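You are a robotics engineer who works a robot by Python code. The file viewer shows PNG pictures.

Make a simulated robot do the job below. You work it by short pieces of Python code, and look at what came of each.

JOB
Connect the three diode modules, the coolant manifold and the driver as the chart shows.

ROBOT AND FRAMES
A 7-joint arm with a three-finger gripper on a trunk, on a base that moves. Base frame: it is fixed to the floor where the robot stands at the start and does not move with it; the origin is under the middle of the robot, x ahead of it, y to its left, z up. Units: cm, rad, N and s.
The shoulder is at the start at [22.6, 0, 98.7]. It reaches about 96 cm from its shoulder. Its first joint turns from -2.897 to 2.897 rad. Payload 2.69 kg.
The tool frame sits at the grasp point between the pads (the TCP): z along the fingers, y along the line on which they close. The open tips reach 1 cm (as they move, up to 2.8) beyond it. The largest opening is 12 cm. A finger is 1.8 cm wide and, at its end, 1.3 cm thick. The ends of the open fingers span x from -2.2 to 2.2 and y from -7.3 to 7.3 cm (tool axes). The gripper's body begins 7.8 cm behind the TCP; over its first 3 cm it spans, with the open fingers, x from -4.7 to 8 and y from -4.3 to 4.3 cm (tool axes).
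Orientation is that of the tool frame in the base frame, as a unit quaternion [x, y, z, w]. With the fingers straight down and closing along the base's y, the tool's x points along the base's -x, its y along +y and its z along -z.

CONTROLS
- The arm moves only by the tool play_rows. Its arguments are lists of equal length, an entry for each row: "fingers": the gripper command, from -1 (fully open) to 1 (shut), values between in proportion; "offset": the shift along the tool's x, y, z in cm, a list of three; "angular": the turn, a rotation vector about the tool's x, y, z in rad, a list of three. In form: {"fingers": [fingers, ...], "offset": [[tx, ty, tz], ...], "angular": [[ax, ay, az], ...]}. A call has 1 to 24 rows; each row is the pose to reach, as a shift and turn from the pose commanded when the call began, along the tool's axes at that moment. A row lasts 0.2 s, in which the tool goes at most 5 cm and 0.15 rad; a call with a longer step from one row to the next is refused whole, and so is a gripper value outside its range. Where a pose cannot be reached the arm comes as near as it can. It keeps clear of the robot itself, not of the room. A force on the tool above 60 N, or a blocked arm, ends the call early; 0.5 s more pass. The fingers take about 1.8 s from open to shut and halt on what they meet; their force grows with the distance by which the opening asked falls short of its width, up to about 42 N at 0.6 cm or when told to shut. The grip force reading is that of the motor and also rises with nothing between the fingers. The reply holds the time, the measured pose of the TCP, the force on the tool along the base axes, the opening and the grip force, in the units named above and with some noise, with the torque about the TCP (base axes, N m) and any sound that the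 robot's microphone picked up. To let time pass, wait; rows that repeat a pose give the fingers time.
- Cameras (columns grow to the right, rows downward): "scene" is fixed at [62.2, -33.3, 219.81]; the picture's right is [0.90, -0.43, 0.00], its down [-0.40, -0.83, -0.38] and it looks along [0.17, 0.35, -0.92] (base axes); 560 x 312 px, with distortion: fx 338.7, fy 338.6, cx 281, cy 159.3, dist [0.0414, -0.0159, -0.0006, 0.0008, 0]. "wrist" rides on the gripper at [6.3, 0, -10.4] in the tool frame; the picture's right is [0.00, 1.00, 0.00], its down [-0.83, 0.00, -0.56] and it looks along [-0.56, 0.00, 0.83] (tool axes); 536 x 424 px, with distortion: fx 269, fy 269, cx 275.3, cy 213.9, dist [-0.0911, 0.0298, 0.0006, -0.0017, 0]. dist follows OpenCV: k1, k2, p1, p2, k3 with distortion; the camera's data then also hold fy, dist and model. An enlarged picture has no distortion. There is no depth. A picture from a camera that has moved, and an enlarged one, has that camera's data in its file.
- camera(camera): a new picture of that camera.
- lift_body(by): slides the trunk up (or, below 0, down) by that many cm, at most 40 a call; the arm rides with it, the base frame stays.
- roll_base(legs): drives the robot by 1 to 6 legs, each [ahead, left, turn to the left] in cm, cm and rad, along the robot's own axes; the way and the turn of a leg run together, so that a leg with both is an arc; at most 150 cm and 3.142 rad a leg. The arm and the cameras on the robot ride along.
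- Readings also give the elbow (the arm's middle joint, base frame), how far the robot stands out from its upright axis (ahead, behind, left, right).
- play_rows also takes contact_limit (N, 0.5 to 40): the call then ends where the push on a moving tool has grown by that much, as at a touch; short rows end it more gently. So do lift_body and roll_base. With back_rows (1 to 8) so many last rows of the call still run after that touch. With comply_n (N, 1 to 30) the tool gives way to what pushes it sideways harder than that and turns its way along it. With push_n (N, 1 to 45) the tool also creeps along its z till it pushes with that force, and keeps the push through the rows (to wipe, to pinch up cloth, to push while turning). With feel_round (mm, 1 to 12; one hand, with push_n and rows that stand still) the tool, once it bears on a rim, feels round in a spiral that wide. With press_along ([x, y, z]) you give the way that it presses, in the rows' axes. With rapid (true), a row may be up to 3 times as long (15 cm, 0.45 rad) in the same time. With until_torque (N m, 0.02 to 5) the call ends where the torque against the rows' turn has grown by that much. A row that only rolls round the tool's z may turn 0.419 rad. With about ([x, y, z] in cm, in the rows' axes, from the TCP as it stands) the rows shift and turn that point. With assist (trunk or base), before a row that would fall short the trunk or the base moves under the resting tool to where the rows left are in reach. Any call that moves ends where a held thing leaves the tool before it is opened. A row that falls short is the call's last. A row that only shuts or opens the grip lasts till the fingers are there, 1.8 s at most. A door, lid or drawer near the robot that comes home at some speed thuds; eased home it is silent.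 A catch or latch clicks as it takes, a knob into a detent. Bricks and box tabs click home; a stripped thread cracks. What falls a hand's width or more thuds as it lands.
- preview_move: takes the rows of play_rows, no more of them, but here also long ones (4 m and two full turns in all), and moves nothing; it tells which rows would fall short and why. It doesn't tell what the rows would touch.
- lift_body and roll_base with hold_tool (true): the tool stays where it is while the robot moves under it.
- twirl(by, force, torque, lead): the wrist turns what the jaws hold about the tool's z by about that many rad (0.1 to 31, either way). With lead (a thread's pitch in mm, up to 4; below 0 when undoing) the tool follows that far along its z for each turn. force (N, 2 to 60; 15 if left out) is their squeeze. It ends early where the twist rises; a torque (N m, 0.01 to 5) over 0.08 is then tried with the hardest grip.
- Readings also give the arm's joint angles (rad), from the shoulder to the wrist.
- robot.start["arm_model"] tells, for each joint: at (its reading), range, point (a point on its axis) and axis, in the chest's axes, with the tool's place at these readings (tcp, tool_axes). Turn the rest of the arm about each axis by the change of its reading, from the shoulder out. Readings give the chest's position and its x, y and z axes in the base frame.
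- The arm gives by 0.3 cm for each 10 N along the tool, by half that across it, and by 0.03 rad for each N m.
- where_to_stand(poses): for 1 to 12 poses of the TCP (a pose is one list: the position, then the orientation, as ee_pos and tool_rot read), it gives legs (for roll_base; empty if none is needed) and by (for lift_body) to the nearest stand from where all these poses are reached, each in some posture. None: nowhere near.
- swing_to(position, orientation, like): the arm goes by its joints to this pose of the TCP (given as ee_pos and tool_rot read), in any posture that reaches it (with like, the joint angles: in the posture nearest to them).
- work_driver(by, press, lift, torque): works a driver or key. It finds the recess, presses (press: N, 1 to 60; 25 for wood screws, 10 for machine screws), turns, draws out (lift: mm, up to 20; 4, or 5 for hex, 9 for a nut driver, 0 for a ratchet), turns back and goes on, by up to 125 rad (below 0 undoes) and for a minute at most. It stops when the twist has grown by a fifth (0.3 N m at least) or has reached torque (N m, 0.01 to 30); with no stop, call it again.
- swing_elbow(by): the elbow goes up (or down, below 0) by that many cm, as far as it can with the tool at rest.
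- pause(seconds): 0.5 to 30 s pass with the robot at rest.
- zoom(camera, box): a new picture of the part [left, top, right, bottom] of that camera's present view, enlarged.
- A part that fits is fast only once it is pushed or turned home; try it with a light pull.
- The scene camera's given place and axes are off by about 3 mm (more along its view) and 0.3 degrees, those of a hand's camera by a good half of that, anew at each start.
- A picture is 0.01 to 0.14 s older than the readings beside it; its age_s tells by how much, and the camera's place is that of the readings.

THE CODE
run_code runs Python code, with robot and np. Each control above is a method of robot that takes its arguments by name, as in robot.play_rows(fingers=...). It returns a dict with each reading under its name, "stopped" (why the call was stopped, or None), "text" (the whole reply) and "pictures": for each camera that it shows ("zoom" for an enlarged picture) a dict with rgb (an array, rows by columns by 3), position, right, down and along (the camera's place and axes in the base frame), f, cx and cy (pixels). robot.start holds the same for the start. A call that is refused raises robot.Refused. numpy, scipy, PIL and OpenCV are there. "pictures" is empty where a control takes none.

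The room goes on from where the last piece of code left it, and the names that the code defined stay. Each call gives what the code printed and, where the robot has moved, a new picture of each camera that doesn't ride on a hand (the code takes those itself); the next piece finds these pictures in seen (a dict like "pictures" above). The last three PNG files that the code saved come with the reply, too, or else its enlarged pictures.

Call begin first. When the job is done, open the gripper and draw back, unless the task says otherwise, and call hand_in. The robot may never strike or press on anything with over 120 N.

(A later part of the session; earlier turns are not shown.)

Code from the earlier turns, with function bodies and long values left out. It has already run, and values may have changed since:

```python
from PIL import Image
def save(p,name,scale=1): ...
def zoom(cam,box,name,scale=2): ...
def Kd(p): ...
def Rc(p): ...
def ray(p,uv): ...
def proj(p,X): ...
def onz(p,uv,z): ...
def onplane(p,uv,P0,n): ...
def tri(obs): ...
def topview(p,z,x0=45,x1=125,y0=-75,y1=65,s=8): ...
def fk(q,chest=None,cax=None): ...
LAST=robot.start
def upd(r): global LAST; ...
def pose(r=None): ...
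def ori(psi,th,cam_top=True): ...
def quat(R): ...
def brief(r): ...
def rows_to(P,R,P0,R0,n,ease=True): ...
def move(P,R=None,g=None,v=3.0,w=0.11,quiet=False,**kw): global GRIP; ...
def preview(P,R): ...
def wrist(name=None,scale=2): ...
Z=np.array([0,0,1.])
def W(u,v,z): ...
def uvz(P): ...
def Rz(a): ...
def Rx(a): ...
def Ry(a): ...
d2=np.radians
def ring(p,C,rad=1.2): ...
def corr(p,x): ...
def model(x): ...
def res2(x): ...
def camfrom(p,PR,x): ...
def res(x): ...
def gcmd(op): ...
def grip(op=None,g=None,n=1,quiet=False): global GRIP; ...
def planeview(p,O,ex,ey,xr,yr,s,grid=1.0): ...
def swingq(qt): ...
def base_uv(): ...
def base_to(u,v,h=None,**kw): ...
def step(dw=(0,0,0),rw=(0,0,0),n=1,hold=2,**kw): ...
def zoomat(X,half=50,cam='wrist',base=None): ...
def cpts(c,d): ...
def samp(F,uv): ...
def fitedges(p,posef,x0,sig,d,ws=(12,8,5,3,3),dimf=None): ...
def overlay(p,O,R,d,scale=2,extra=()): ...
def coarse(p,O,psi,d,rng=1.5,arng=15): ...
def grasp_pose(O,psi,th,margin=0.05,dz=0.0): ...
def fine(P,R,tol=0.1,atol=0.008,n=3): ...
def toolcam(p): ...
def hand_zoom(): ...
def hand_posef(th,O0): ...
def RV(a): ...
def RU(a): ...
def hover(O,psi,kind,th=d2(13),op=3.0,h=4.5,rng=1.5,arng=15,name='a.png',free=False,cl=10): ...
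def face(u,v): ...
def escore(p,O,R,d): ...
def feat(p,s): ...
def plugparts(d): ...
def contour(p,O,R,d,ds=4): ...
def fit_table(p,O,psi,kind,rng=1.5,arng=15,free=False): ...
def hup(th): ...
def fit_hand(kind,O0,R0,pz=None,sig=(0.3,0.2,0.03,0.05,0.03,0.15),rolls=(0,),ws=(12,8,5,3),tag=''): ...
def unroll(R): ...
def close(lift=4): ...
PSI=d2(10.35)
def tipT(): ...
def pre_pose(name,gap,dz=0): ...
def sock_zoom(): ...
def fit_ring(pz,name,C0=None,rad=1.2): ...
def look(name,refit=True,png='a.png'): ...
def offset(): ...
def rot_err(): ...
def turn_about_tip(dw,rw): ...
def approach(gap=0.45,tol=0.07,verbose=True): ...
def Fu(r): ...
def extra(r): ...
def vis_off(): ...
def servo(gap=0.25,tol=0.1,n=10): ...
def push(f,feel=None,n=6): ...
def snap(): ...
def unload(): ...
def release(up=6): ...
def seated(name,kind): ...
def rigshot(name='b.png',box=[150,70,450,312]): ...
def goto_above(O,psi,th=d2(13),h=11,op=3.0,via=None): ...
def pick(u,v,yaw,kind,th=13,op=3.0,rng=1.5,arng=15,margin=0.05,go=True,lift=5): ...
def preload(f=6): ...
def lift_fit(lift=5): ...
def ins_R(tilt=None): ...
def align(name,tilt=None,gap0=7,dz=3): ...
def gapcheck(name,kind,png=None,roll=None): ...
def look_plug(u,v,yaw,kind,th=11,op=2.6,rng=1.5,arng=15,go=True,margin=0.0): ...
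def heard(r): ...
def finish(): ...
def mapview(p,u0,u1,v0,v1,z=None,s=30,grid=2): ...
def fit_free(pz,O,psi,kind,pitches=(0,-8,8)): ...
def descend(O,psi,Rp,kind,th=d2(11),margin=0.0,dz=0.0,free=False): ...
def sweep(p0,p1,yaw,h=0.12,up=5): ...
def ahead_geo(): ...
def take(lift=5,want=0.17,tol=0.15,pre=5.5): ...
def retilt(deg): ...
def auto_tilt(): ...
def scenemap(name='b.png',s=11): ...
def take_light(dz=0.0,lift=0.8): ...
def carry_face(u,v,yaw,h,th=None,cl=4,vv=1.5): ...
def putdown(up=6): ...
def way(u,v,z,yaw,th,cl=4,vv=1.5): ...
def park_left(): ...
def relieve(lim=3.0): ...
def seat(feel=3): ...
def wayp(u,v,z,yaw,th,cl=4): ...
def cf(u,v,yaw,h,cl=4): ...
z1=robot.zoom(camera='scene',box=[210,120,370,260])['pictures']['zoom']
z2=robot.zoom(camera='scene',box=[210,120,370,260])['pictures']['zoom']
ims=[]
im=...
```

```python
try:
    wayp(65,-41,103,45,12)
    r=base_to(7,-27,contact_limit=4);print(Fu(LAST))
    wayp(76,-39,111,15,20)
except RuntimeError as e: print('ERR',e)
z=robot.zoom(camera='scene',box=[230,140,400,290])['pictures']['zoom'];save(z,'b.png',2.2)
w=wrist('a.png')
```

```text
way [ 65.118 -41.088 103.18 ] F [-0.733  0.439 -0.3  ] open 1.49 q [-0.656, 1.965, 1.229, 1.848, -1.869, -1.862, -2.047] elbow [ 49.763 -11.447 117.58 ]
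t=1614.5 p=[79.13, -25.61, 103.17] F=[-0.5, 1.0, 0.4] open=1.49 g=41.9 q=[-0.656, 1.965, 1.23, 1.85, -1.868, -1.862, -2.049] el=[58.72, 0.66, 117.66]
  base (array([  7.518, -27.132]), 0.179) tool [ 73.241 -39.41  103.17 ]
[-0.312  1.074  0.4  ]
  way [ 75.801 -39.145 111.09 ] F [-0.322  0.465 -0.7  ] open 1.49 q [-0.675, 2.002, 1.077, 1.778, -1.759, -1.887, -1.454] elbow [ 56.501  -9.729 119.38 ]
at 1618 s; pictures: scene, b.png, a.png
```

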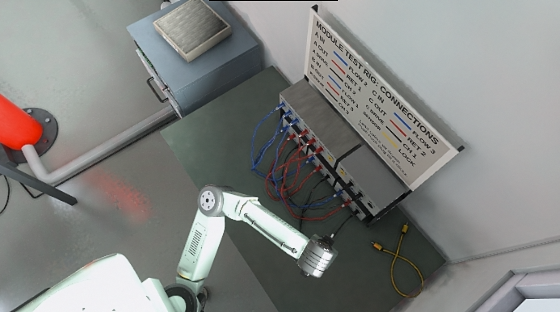

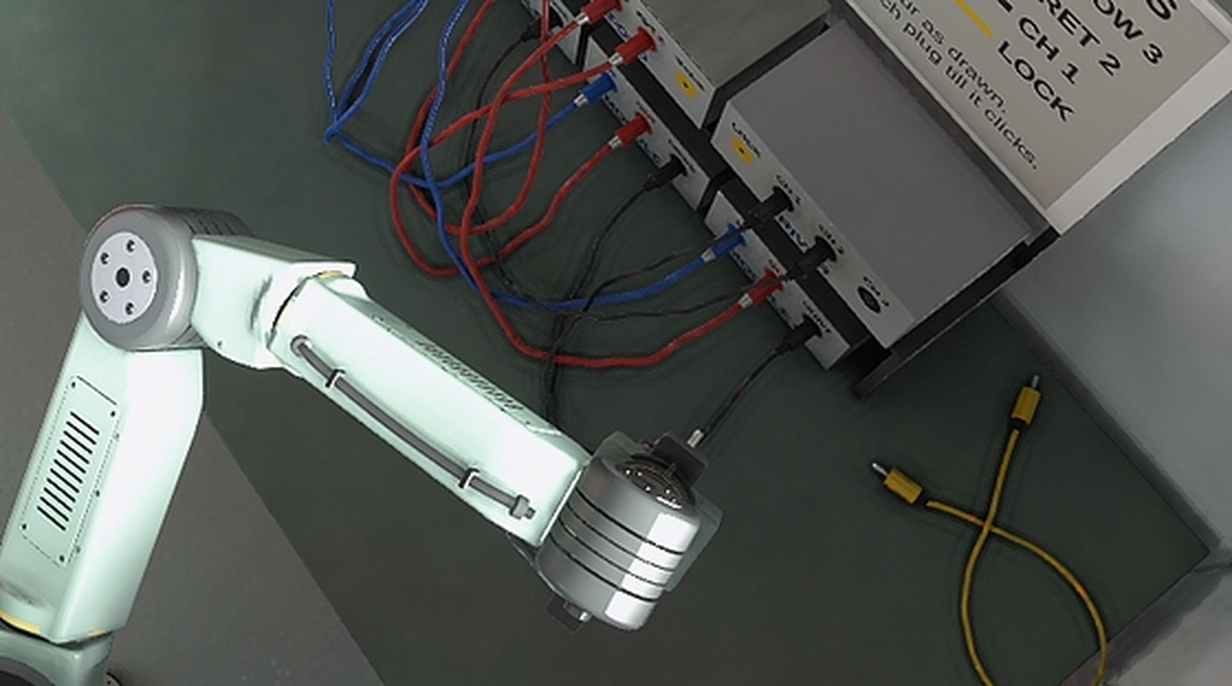

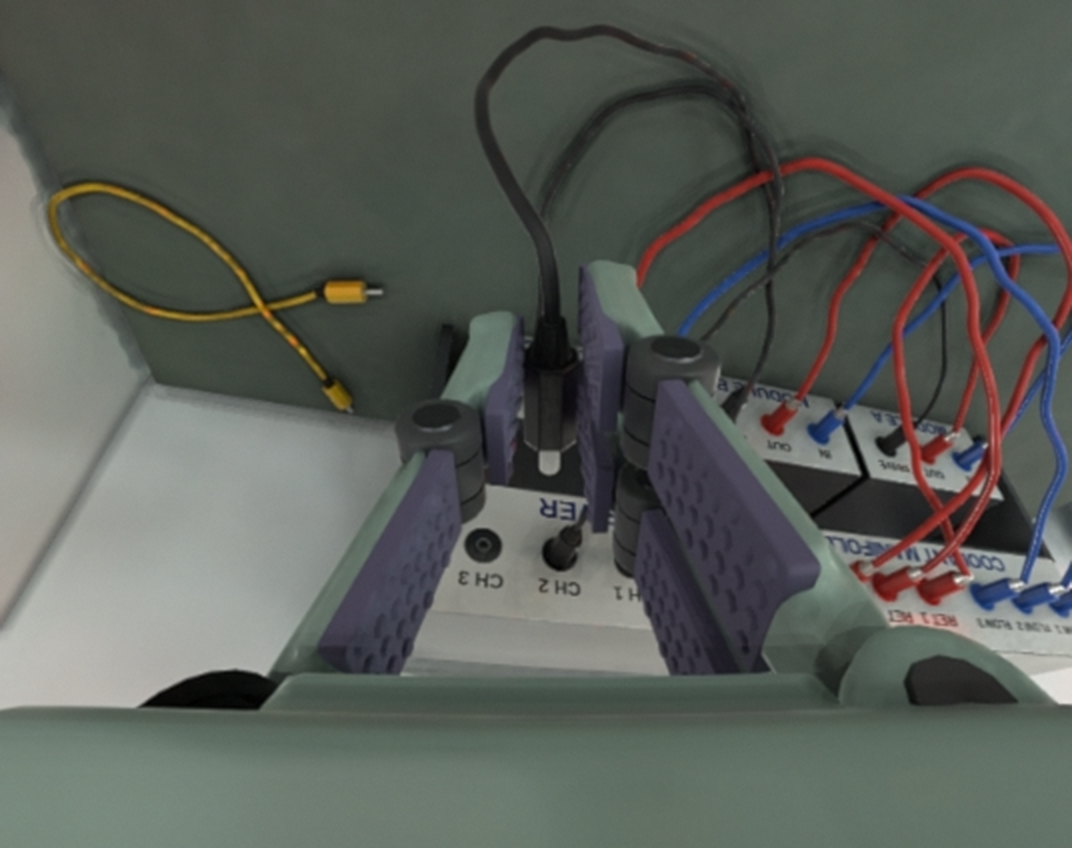

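```python
try:
    wayp(76,-38.5,110,0,20)
    r=base_to(16,-27,contact_limit=4);print(Fu(LAST))
    align('CH3',None,gap0=4,dz=3)
    print(Fu(LAST))
except RuntimeError as e:
    print('ERR',e)
```

```text
way [ 76.204 -38.497 110.04 ] F [-0.439 -0.733 -0.4  ] open 1.49 q [-0.712, 1.92, 1.031, 1.824, -1.728, -1.857, -1.19] elbow [ 56.695  -8.057 116.9  ]
t=1622.2 p=[89.95, -22.44, 110.08] F=[-1.6, 0.1, -0.2] open=1.49 g=42.0 q=[-0.714, 1.92, 1.031, 1.826, -1.728, -1.857, -1.192] el=[65.72, 4.47, 116.68]
  base (array([ 15.529, -27.182]), 0.181) tool [ 84.455 -38.235 110.08 ]
[-1.556  0.386 -0.2  ]
q [-0.579, 1.918, 1.223, 1.442, -1.791, -1.873, -0.963] elbow [ 67.819 -11.715 116.13 ] open 1.49
hand now: face [-2.529 -0.031  2.491] tip [-4.008 -0.06   2.673] lean 7.0 yaw -1.1 ahead 2.81 up -2.16 q 0.68 s 0.285
CH3 hole-tip (u,v,z) [ 2.314 -0.083  0.003] ring q 1.0 ring-map [-0.165 -0.143 -0.053] axis [ 1.    -0.01  -0.002]
  vis [ 2.174 -0.083  0.113] 1.0
  vis [1.647 0.043 0.077] 1.0
  vis [ 1.098 -0.02  -0.078] 0.88
  vis [ 0.44  -0.046 -0.09 ] 0.81
  vis [0.243 0.068 0.038] 0.8
[-0.858  0.868 -0.7  ]
at 1630 s; pictures: scene, a.png, b.png
```

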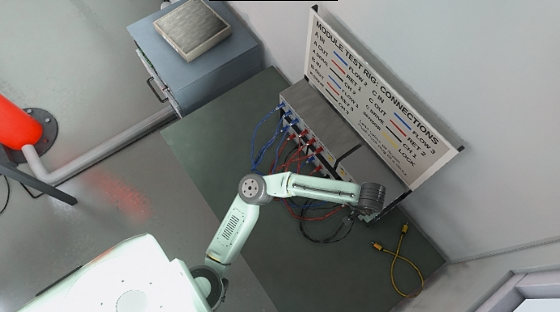

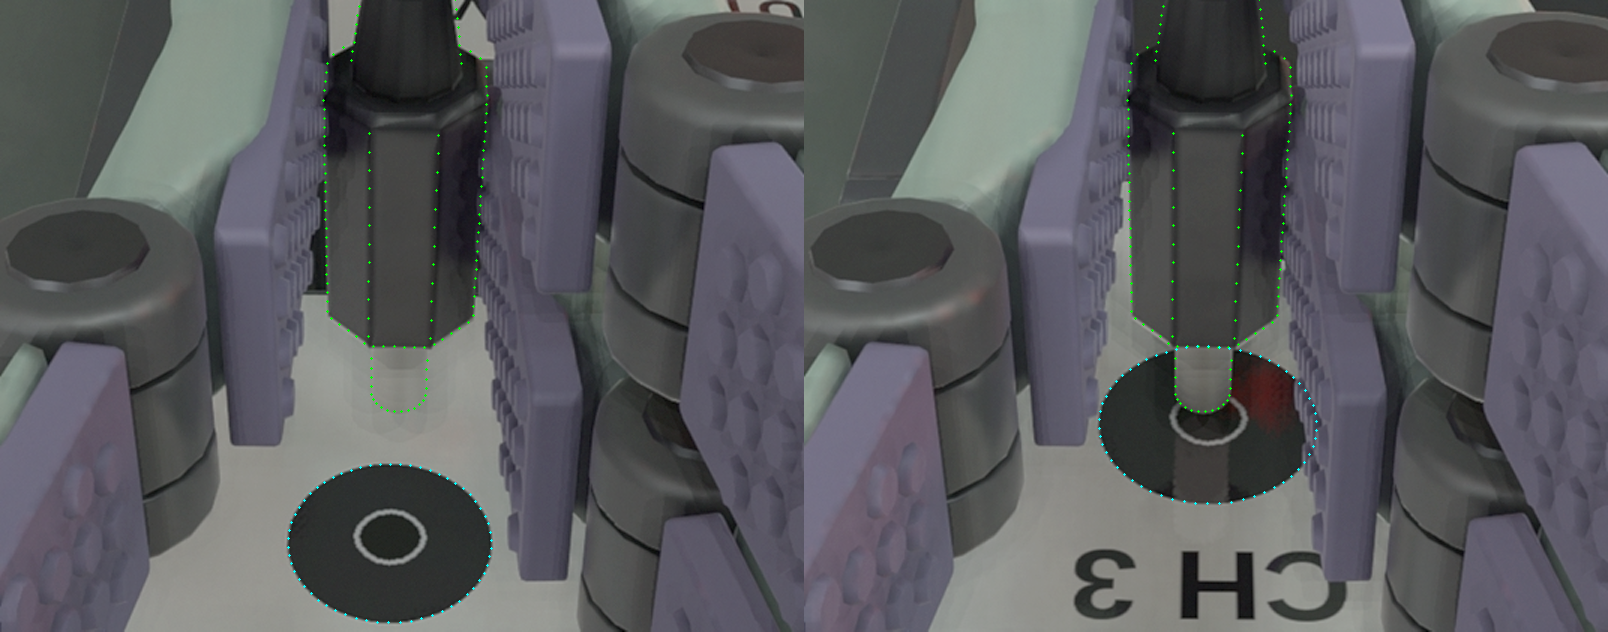

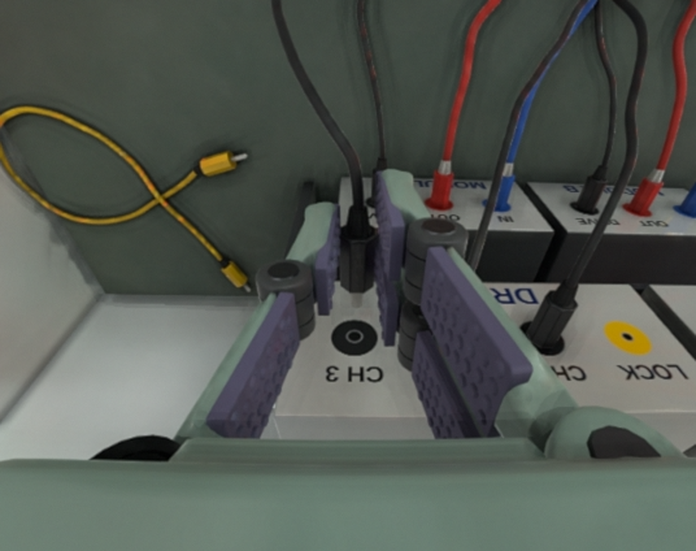

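```python
ok=finish();print(ok)
if ok:
    r=move(W(86,-38,116),ori(PSI,d2(15),False),contact_limit=6,quiet=True)
    print(LAST['joint angles'])
```

```text
push 11 [-1.165  0.008  0.09 ] [-4.027  0.105  0.36 ] open 1.49 stopped in row 6: it sank and bears again, or is held from two sides; the commanded pose is now the measured one the tool went since the first touch: [0.59, 0.09, 0.08] | stopped in row 6: it sank and bears again, or is held from two sides; the commanded pose is now the measured one
push 16 [-1.189  0.008  0.09 ] [-12.188   0.782   0.6  ] open 1.49 None 
push 20 [-1.579  0.043  0.081] [-15.642   1.129  -0.36 ] open 1.49 None heard: snap
SNAP torque [0.037 0.258 0.04 ]
unloaded [-2.476 -1.479  1.48 ]
open 2.75 

CH3 gap 0.01 ring q 0.77 plug q 0.78
True
[-0.648, 2.035, 1.035, 1.557, -1.838, -1.939, -1.066]
at 1649 s; pictures: scene, c.png, a.png
```

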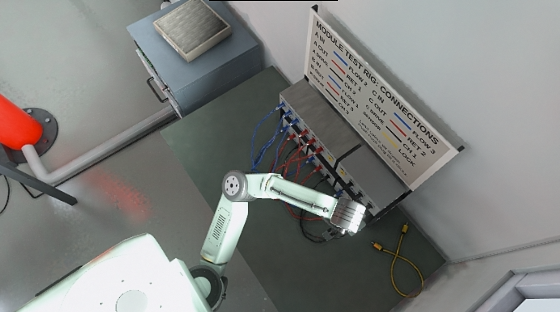

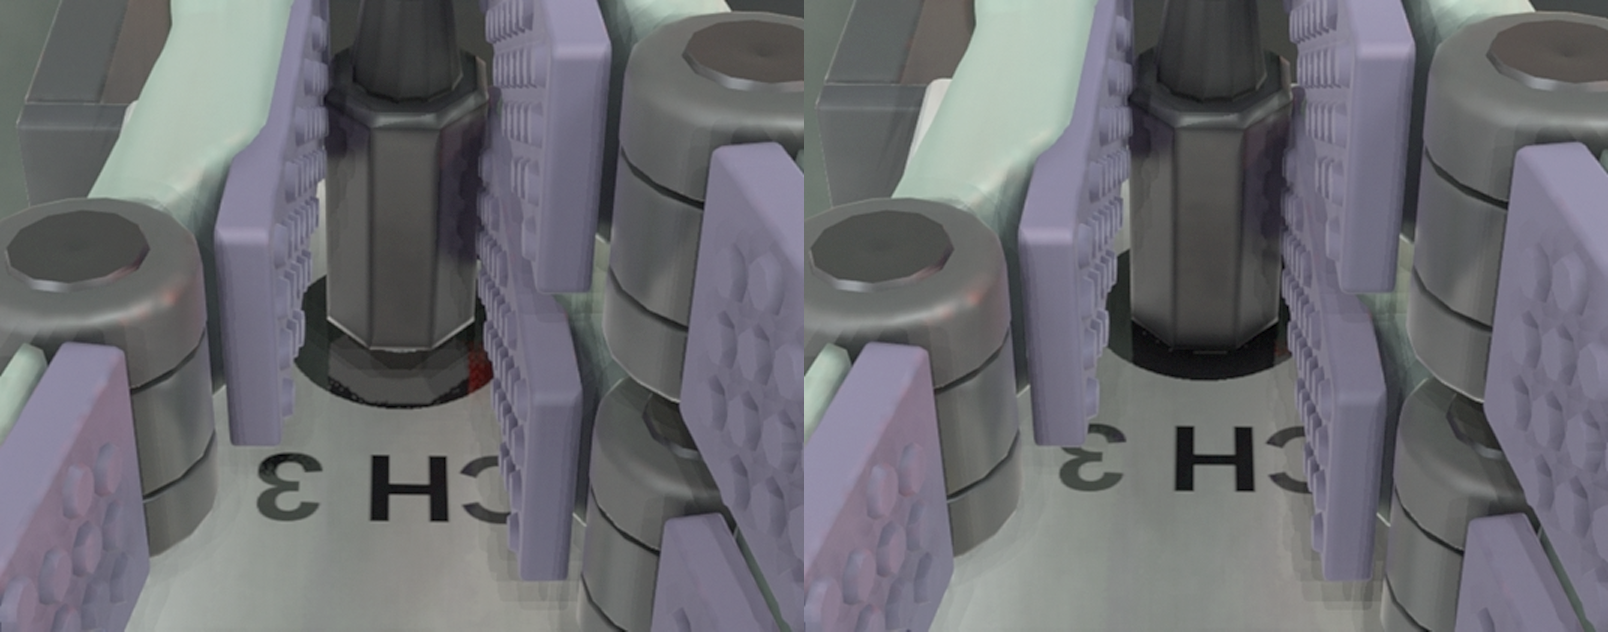

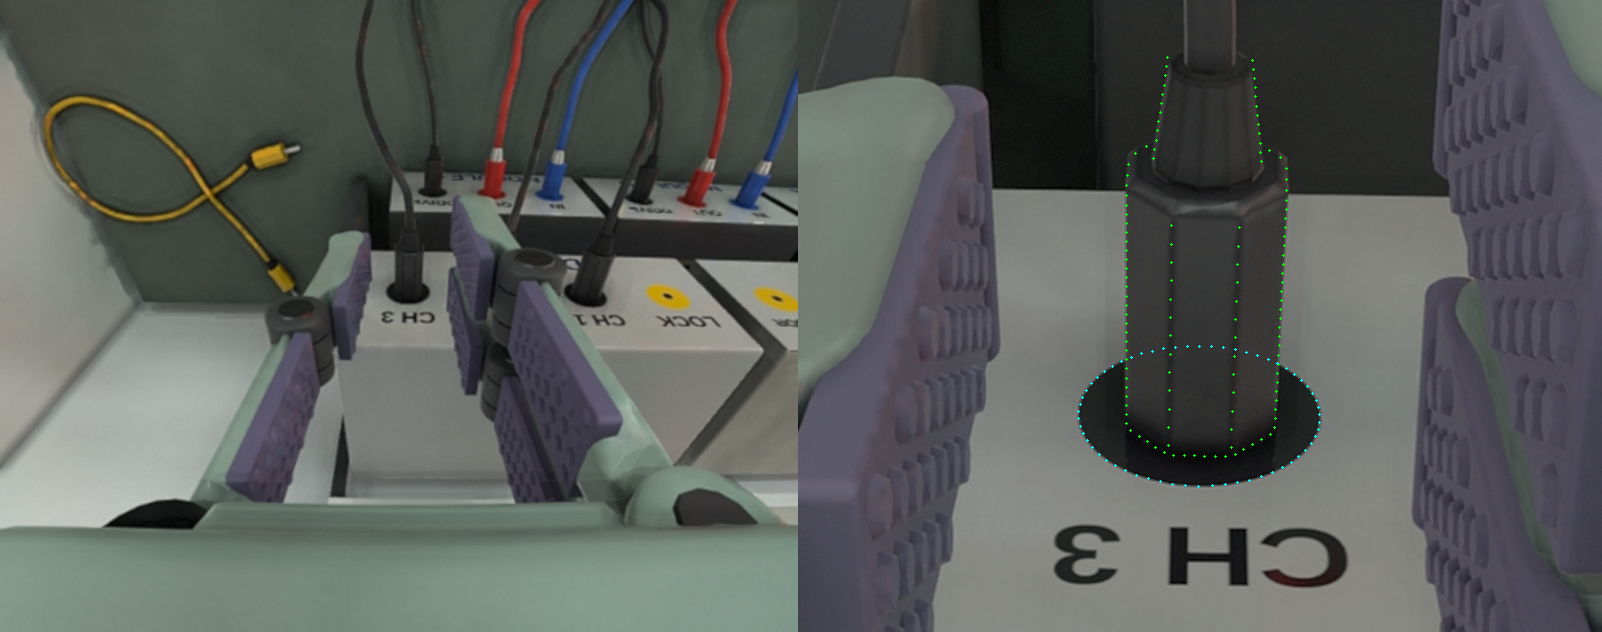

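```python
r=base_to(14,-33,contact_limit=6)
r=move(W(88,-50,112),ori(PSI+d2(45),d2(8),False),contact_limit=6,quiet=True)
print(r['joint angles'],uvz(r['elbow']))
Pg,Rg=grasp_pose(face(96.6,-48.4),PSI+d2(103),d2(8))
print(preview(Pg+Z*11,Rg));print(preview(Pg,Rg))
w=wrist('a.png')
```

```text
t=1650.9 p=[90.92, -27.71, 115.95] F=[-0.2, 0.6, -0.3] open=2.75 g=0.1 q=[-0.646, 2.035, 1.037, 1.555, -1.84, -1.939, -1.066] el=[65.29, -4.6, 120.62]
  base (array([ 14.035, -33.192]), 0.186) tool [ 84.462 -43.594 115.95 ]
[-0.356, 2.08, 1.314, 1.272, -1.862, -1.97, -1.799] [ 66.589 -25.295 120.93 ]
every row is in reach
every row is in reach
at 1655 s; pictures: scene, a.png
```

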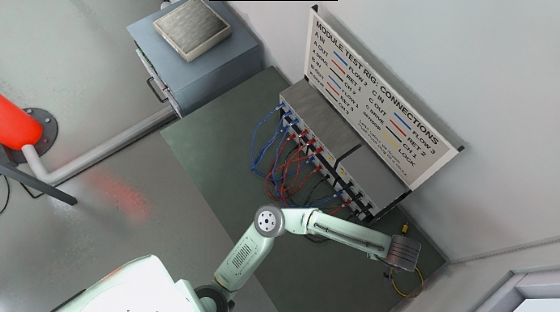

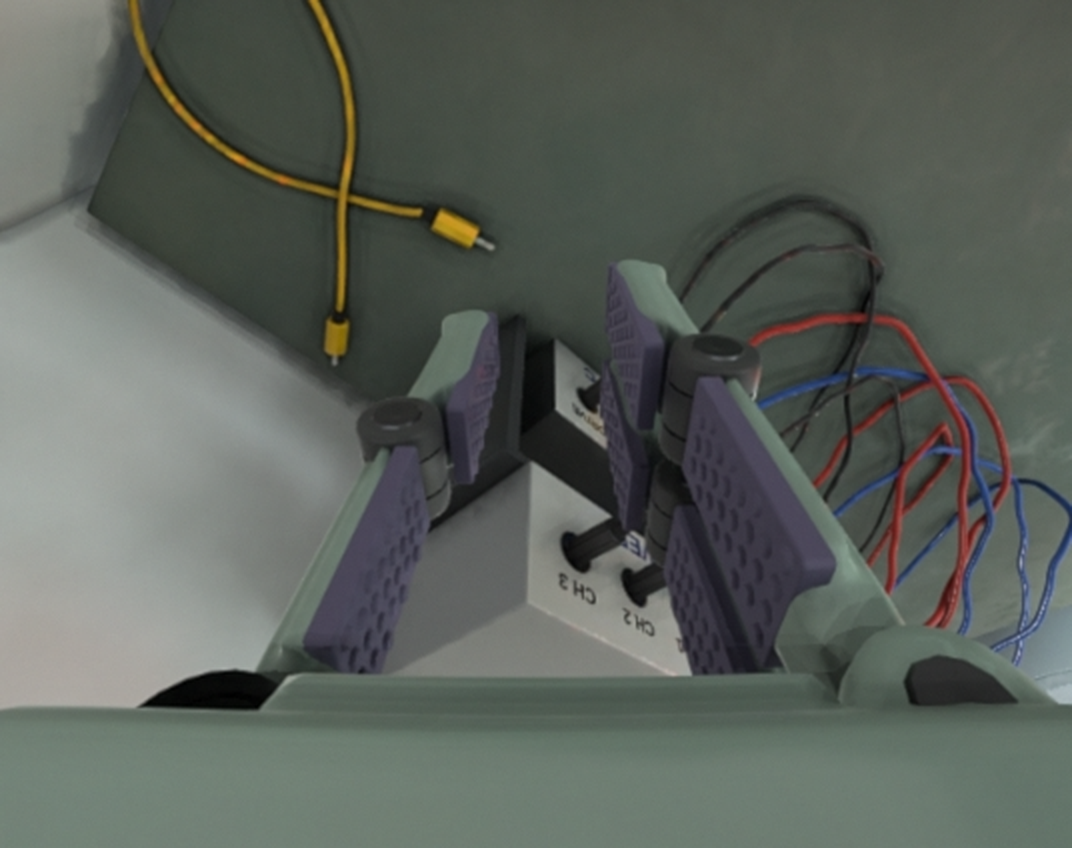

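```python
r=move(W(93,-52,104),ori(PSI+d2(90),d2(8),False),contact_limit=5,quiet=True)
print(r['joint angles'],uvz(r['elbow']))
look_plug(96.5,-48.4,103,'yellow',th=8,margin=0.12)
print(LAST['joint angles'],uvz(LAST['elbow']))
```

```text
[-0.204, 1.995, 1.527, 1.07, -1.848, -1.918, -2.457] [ 69.29  -29.651 117.69 ]
above: q [-0.145, 1.925, 1.62, 0.92, -1.805, -1.864, -2.58] elbow [ 70.698 -31.24  115.21 ]
yellow face [ 96.866 -49.331  86.206] yaw(rel) 105.3 pitch 0.3 roll -0.2 q 0.82 s 0.363
yellow face [ 96.836 -49.048  86.204] yaw(rel) 105.6 pitch -0.0 roll -8.1 q 0.69 s 0.356
[-0.15, 1.841, 1.655, 0.963, -1.778, -1.777, -2.644] [ 71.125 -30.738 112.1  ]
at 1665 s; pictures: scene, b.png
```

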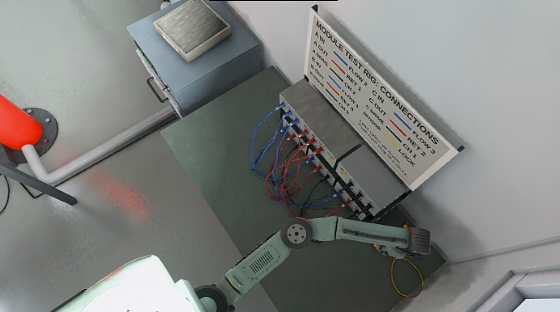

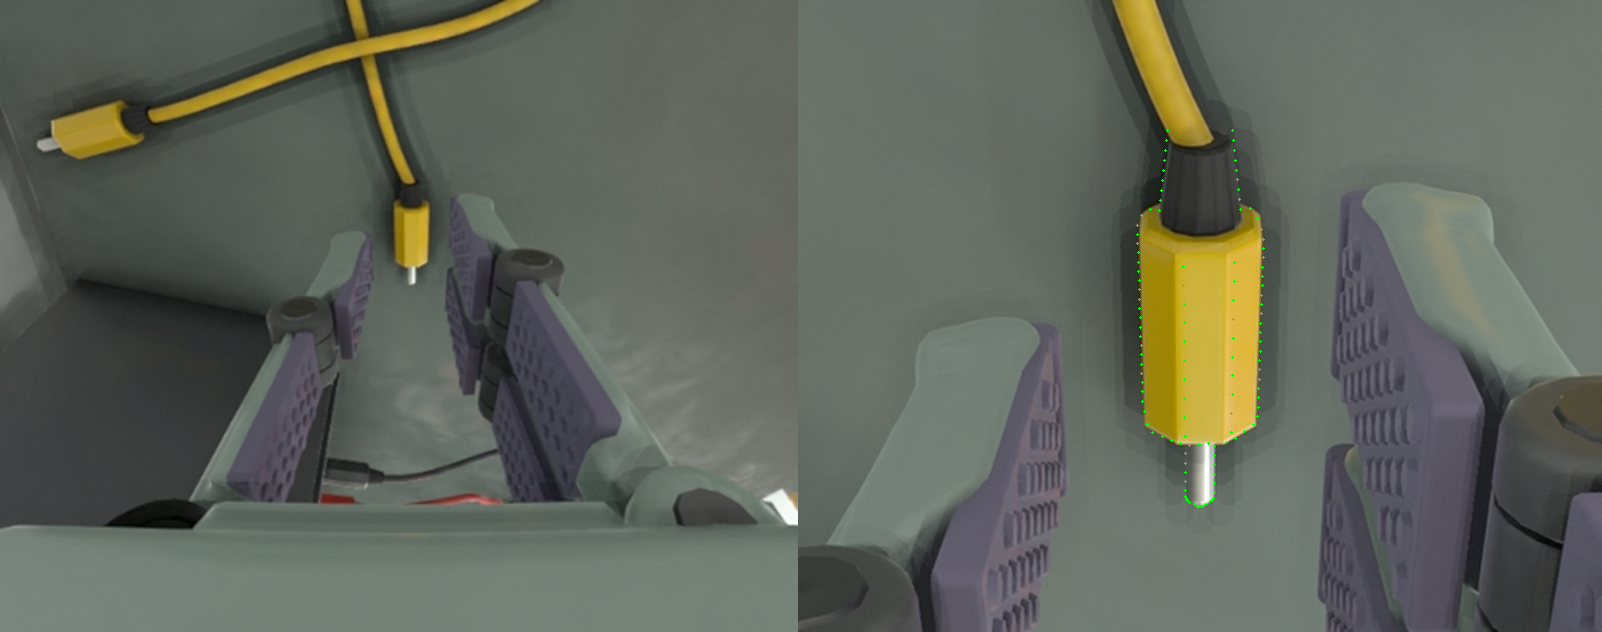

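```python
take(2.5,want=0.18,tol=0.1)
print(LAST['joint angles'],uvz(LAST['elbow']))
```

```text
touch True [-0.13   0.025 -0.053]
hand open: face [-2.034 -0.118  2.262] tip [-3.507 -0.12   2.486] lean 8.6 yaw -0.1 ahead 2.35 up -1.93 q 0.78 s 0.371
preload [0.52, 0.63, 5.92] 3 z 88.17
hand pre: face [-2.041 -0.177  2.238] tip [-3.514 -0.18   2.464] lean 8.7 yaw -0.1 ahead 2.36 up -1.9 q 0.8 s 0.371
lead over fingers -0.05
preload [0.04, 0.13, 5.85] 2 z 88.06
hand pre: face [-2.273 -0.175  2.261] tip [-3.745 -0.178  2.489] lean 8.8 yaw -0.1 ahead 2.59 up -1.89 q 0.82 s 0.374
lead over fingers 0.2
grip 1.47 42.0 [-2.75, -0.71, 6.03]
lifted: opening 1.47 42.1 [0.32, 0.34, 0.3] None
hand shut: face [-2.415 -0.015  2.306] tip [-3.888 -0.037  2.524] lean 8.4 yaw -0.9 ahead 2.73 up -1.93 q 0.72 s 0.339
[-0.162, 1.796, 1.646, 1.005, -1.738, -1.756, -2.676] [ 71.481 -30.458 110.7  ]
at 1681 s; pictures: scene, a.png, c.png
```

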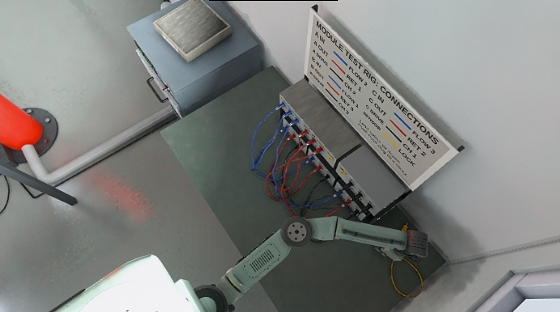

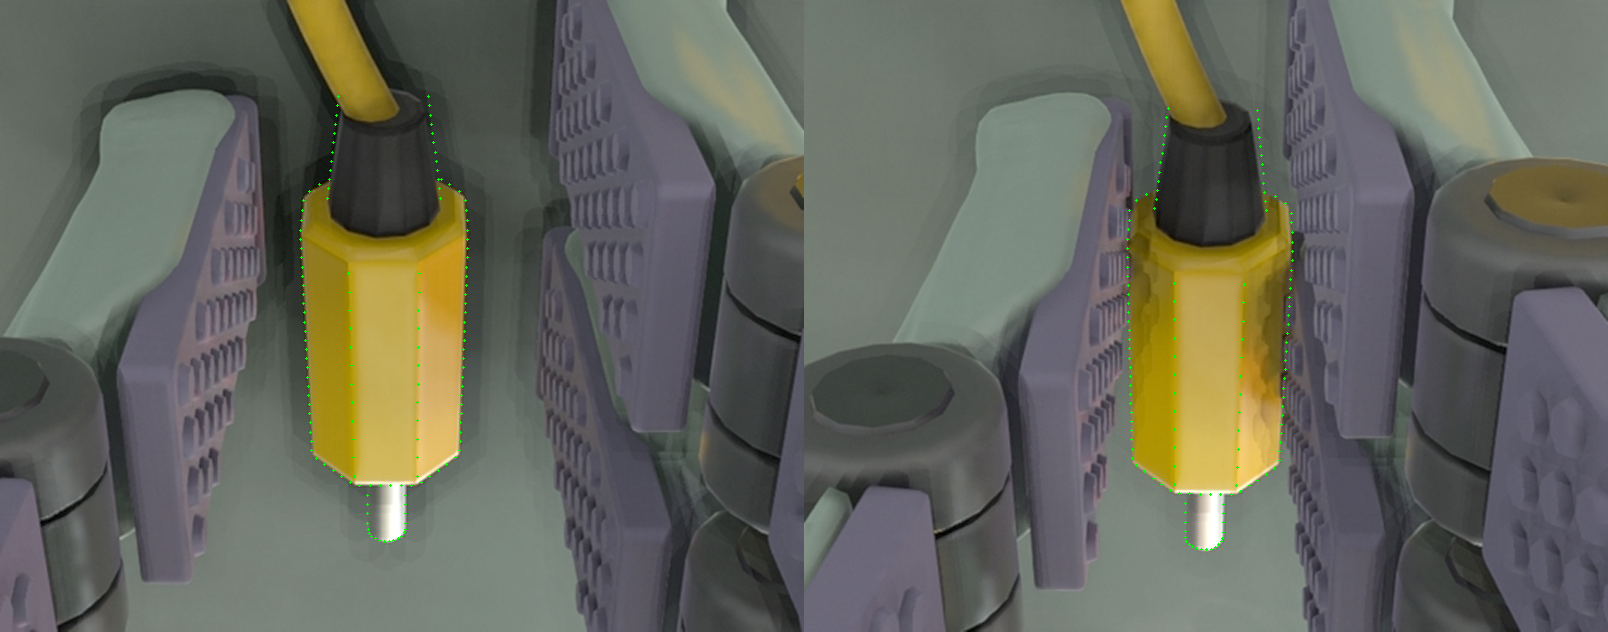

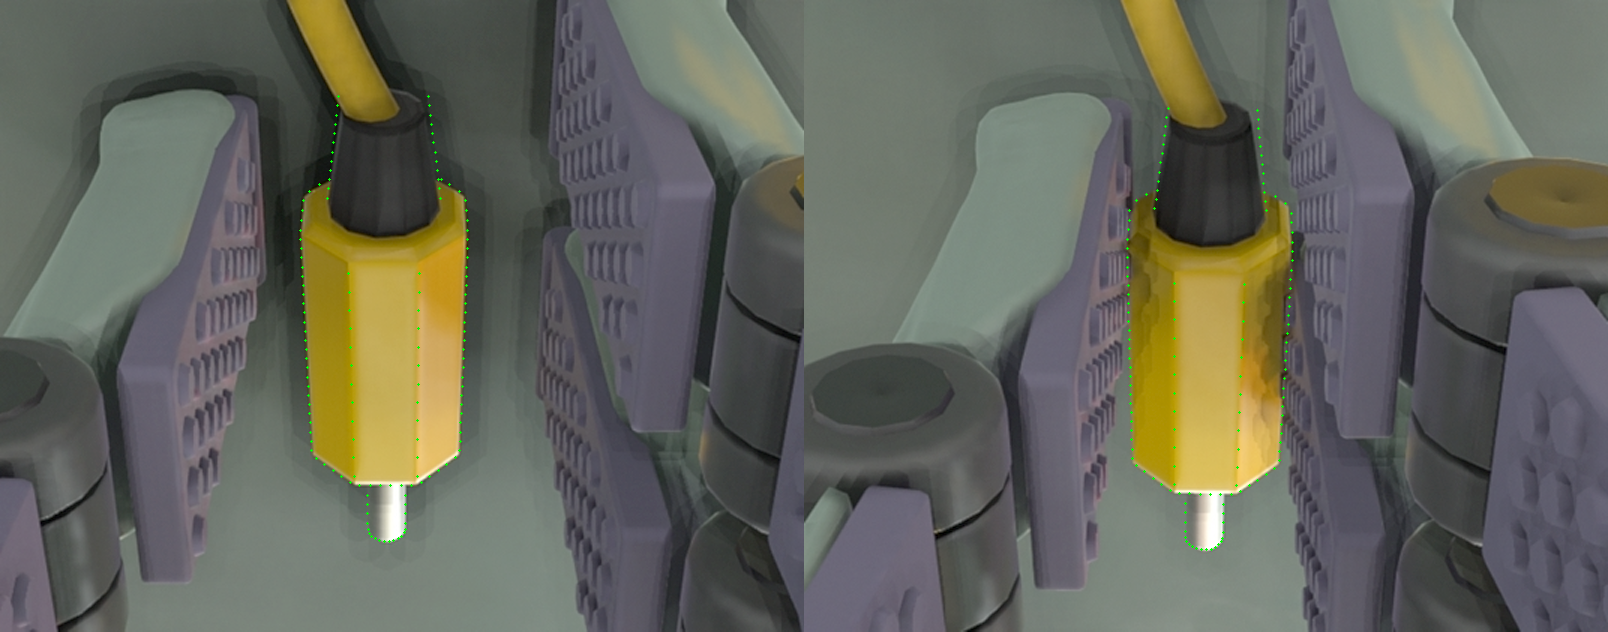

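```python
ims=[]
def zs(): ims.append(robot.zoom(camera='scene',box=[290,200,450,312])['pictures']['zoom']['rgb'])
try:
    cf(85,-49,105,6)
    r=base_to(3,-30,contact_limit=4);print(Fu(LAST));zs()
    cf(65,-43,90,8);zs()
except RuntimeError as e: print('ERR',e)
print(LAST['joint angles'])
if ims:
    im=np.hstack(ims).astype(float);im=(255*(im/255)**0.75).astype(np.uint8)
    Image.fromarray(im).resize((int(im.shape[1]*1.6),int(im.shape[0]*1.6)),Image.LANCZOS).save('b.png')
w=wrist('a.png')
```

```text
at [ 85.17  -48.702  92.148] F [ 0.582  0.402 -0.4  ] open 1.47
t=1689.3 p=[82.09, -33.77, 93.88] F=[0.3, 0.2, 0.3] open=1.47 g=42.0 q=[-0.393, 1.887, 1.529, 1.545, -1.866, -1.758, -2.995] el=[61.07, -8.9, 114.47]
  base (array([  2.601, -29.396]), 0.18) tool [ 74.687 -47.969  93.88 ]
[0.331 0.143 0.3  ]
  at [ 65.122 -43.238  94.338] F [ 0.179 -0.134 -0.8  ] open 1.47
[-0.564, 1.922, 1.375, 1.913, -1.943, -1.766, -2.967]
at 1694 s; pictures: scene, b.png, a.png
```

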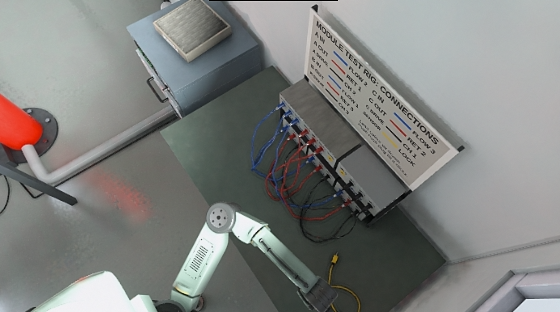

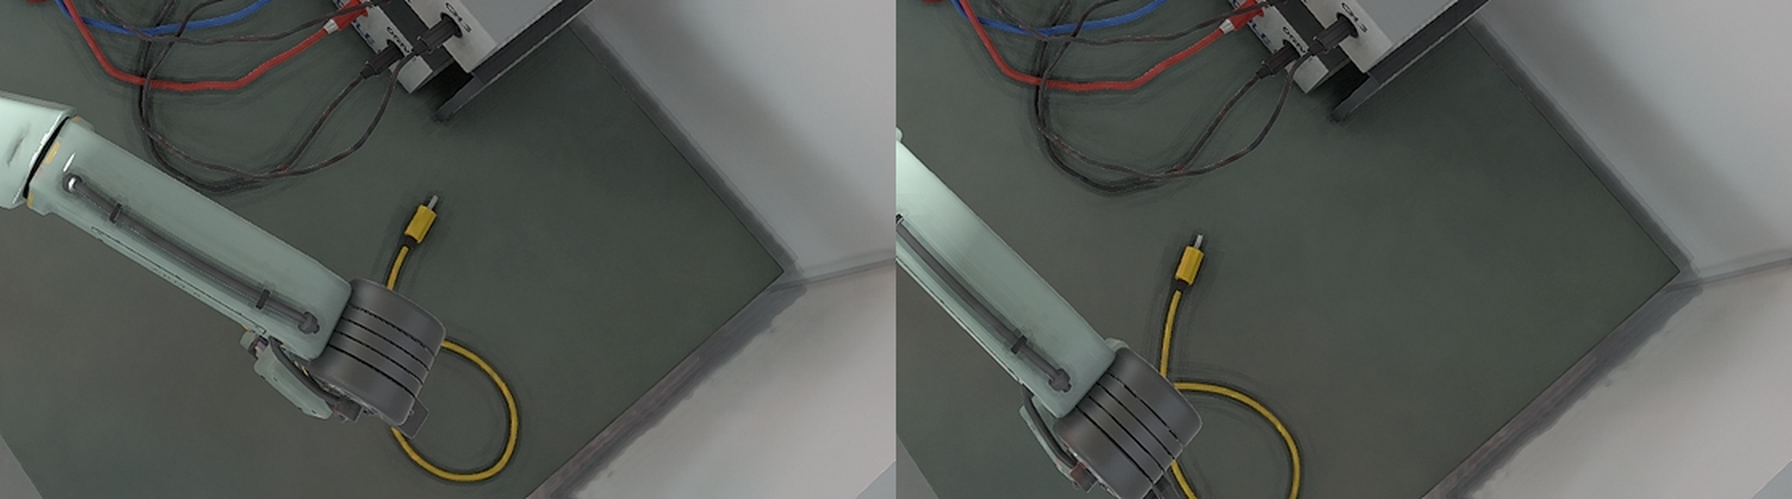

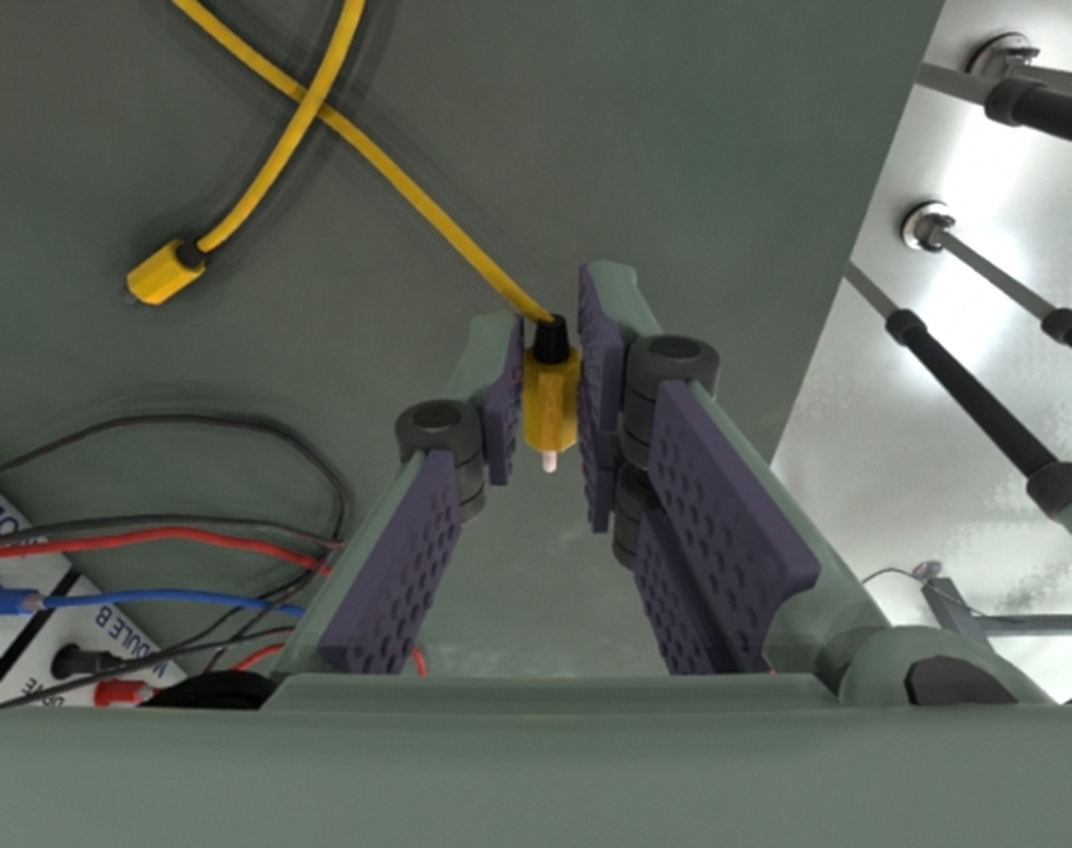

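```python
ims=[];ws=[]
def zs(): 
    ims.append(robot.zoom(camera='scene',box=[270,200,430,312])['pictures']['zoom']['rgb'])
    ws.append(robot.camera(camera='wrist')['pictures']['wrist']['rgb'])
try:
    wayp(66,-46,105,60,8);zs()
    wayp(67,-46,116,30,8);zs()
except RuntimeError as e: print('ERR',e)
print(LAST['joint angles'])
def show():
    im=np.hstack(ims).astype(float);im=(255*(im/255)**0.75).astype(np.uint8)
    Image.fromarray(im).resize((int(im.shape[1]*1.5),int(im.shape[0]*1.5)),Image.LANCZOS).save('b.png')
    im=np.hstack(ws);Image.fromarray(im).resize((int(im.shape[1]*1.5),int(im.shape[0]*1.5)),Image.LANCZOS).save('a.png')
show()
```

```text
way [ 65.924 -45.799 105.16 ] F [ 0.116  0.08  -1.8  ] open 1.47 q [-0.541, 1.96, 1.196, 1.799, -1.957, -1.925, -2.412] elbow [ 55.207 -15.592 117.82 ]
  way [ 66.86  -46.133 116.05 ] F [1.02  0.017 0.2  ] open 1.47 q [-0.51, 2.103, 1.082, 1.571, -2.011, -2.021, -1.785] elbow [ 53.31  -17.685 122.87 ]
[-0.51, 2.103, 1.082, 1.571, -2.011, -2.021, -1.785]
at 1703 s; pictures: scene, b.png, a.png
```

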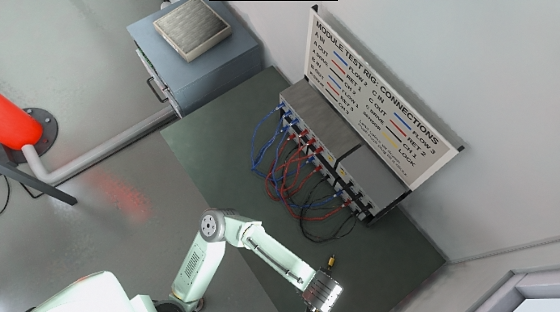

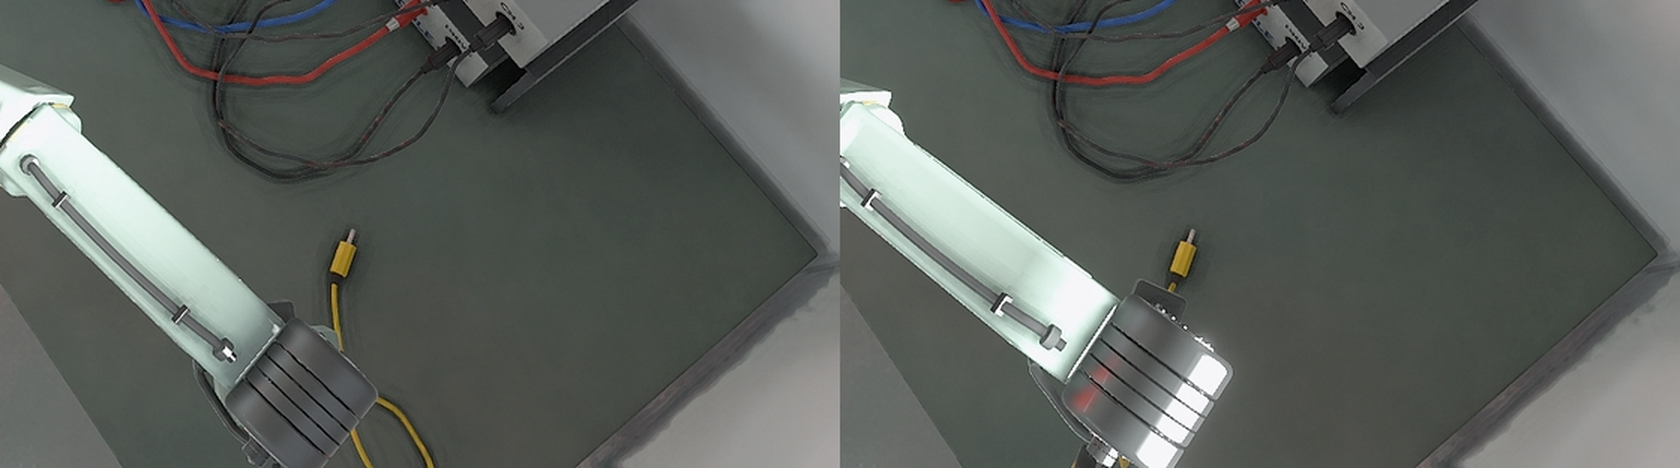

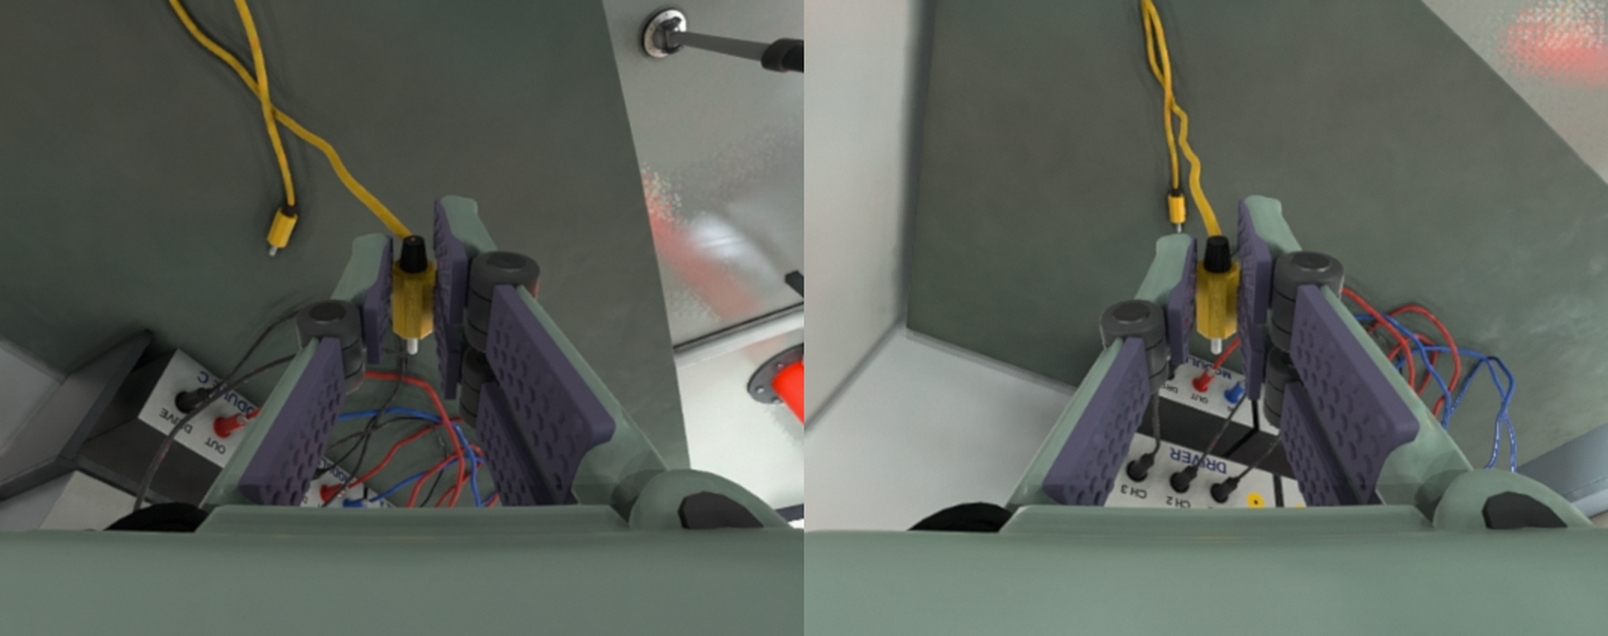

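```python
ims=[];ws=[]
try:
    wayp(68,-46,124,20,8);zs()
    wayp(69,-46,131,10,8);zs()
except RuntimeError as e: print('ERR',e)
print(LAST['joint angles'])
if ims: show()
```

```text
(68, -46, 124, 20, 8) would fall short: row 3, 4, 5, 6, 7, 8 (row 3: joint 2, 6 at its end (1 is at the shoulder); short by 1.0 cm and 0.017 rad; no clear posture reaches the last pose from here; it does with the tool turned by [-0.227, -0.14, -0.035] rad about the base axes; with assist the robot looks for a place from 
ERR reach
[-0.51, 2.103, 1.082, 1.571, -2.011, -2.021, -1.785]
at 1703 s; pictures: scene
```

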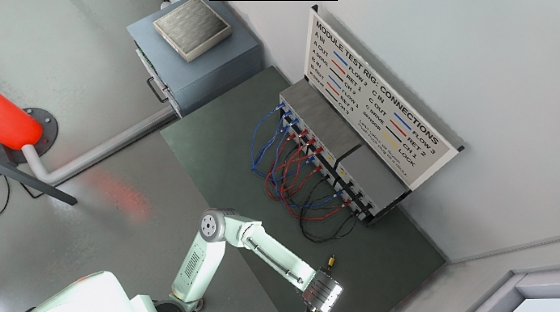

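```python
ims=[];ws=[]
try:
    wayp(72,-47,124,10,28);zs()
    wayp(73,-47,131,0,40);zs()
except RuntimeError as e: print('ERR',e)
print(LAST['joint angles'])
if ims: show()
```

```text
way [ 72.038 -46.946 123.69 ] F [-0.027  0.411  0.2  ] open 1.47 q [-0.454, 2.159, 0.997, 1.489, -1.656, -2.007, -1.302] elbow [ 52.927 -19.506 124.51 ]
(73, -47, 131, 0, 40) would fall short: row 2, 3, 4, 5, 6, 7, 8 (row 2: joint 2, 6 at its end (1 is at the shoulder); short by 1.2 cm and 0.035 rad; another posture of the arm reaches the last pose; with assist the robot looks for a place from which the rows are in reach)
ERR reach
[-0.454, 2.159, 0.997, 1.489, -1.656, -2.007, -1.302]
at 1708 s; pictures: scene, b.png, a.png
```

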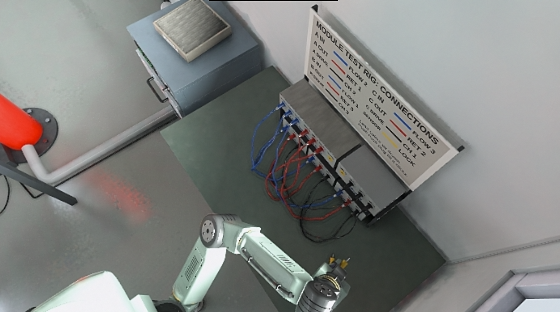

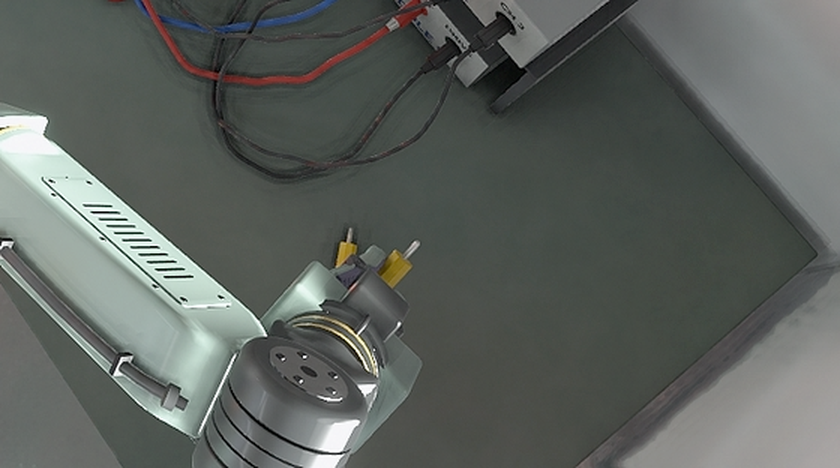

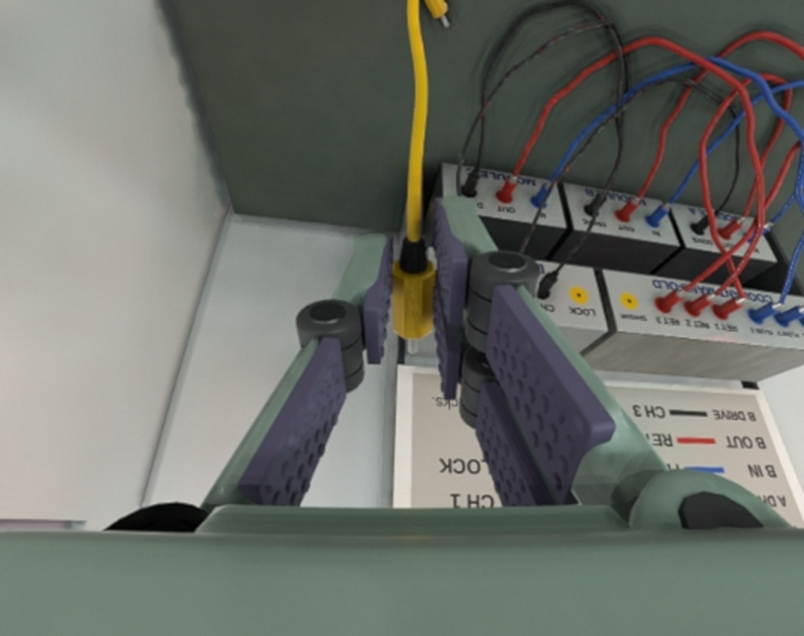

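```python
ims=[];ws=[]
try:
    wayp(72,-30,118,10,22)
    ims.append(robot.zoom(camera='scene',box=[270,190,430,312])['pictures']['zoom']['rgb']);ws.append(robot.camera(camera='wrist')['pictures']['wrist']['rgb'])
    r=base_to(9,-24,contact_limit=4);print(Fu(LAST))
    ims.append(robot.zoom(camera='scene',box=[270,190,430,312])['pictures']['zoom']['rgb']);ws.append(robot.camera(camera='wrist')['pictures']['wrist']['rgb'])
except RuntimeError as e: print('ERR',e)
print(LAST['joint angles'])
if ims: show()
```

```text
way [ 71.991 -30.114 118.34 ] F [0.188 0.474 0.   ] open 1.47 q [-0.899, 2.0, 0.902, 1.693, -1.759, -1.972, -1.103] elbow [ 47.49   -6.193 119.99 ]
t=1718.6 p=[81.57, -9.92, 118.33] F=[-0.3, 0.1, -0.4] open=1.47 g=42.0 q=[-0.899, 2.002, 0.902, 1.693, -1.759, -1.972, -1.103] el=[52.97, 8.9, 120.33]
  base (array([  8.985, -23.608]), 0.18) tool [ 78.461 -24.414 118.33 ]
[-0.277  0.152 -0.4  ]
[-0.899, 2.002, 0.902, 1.693, -1.759, -1.972, -1.103]
at 1719 s; pictures: scene, b.png, a.png
```

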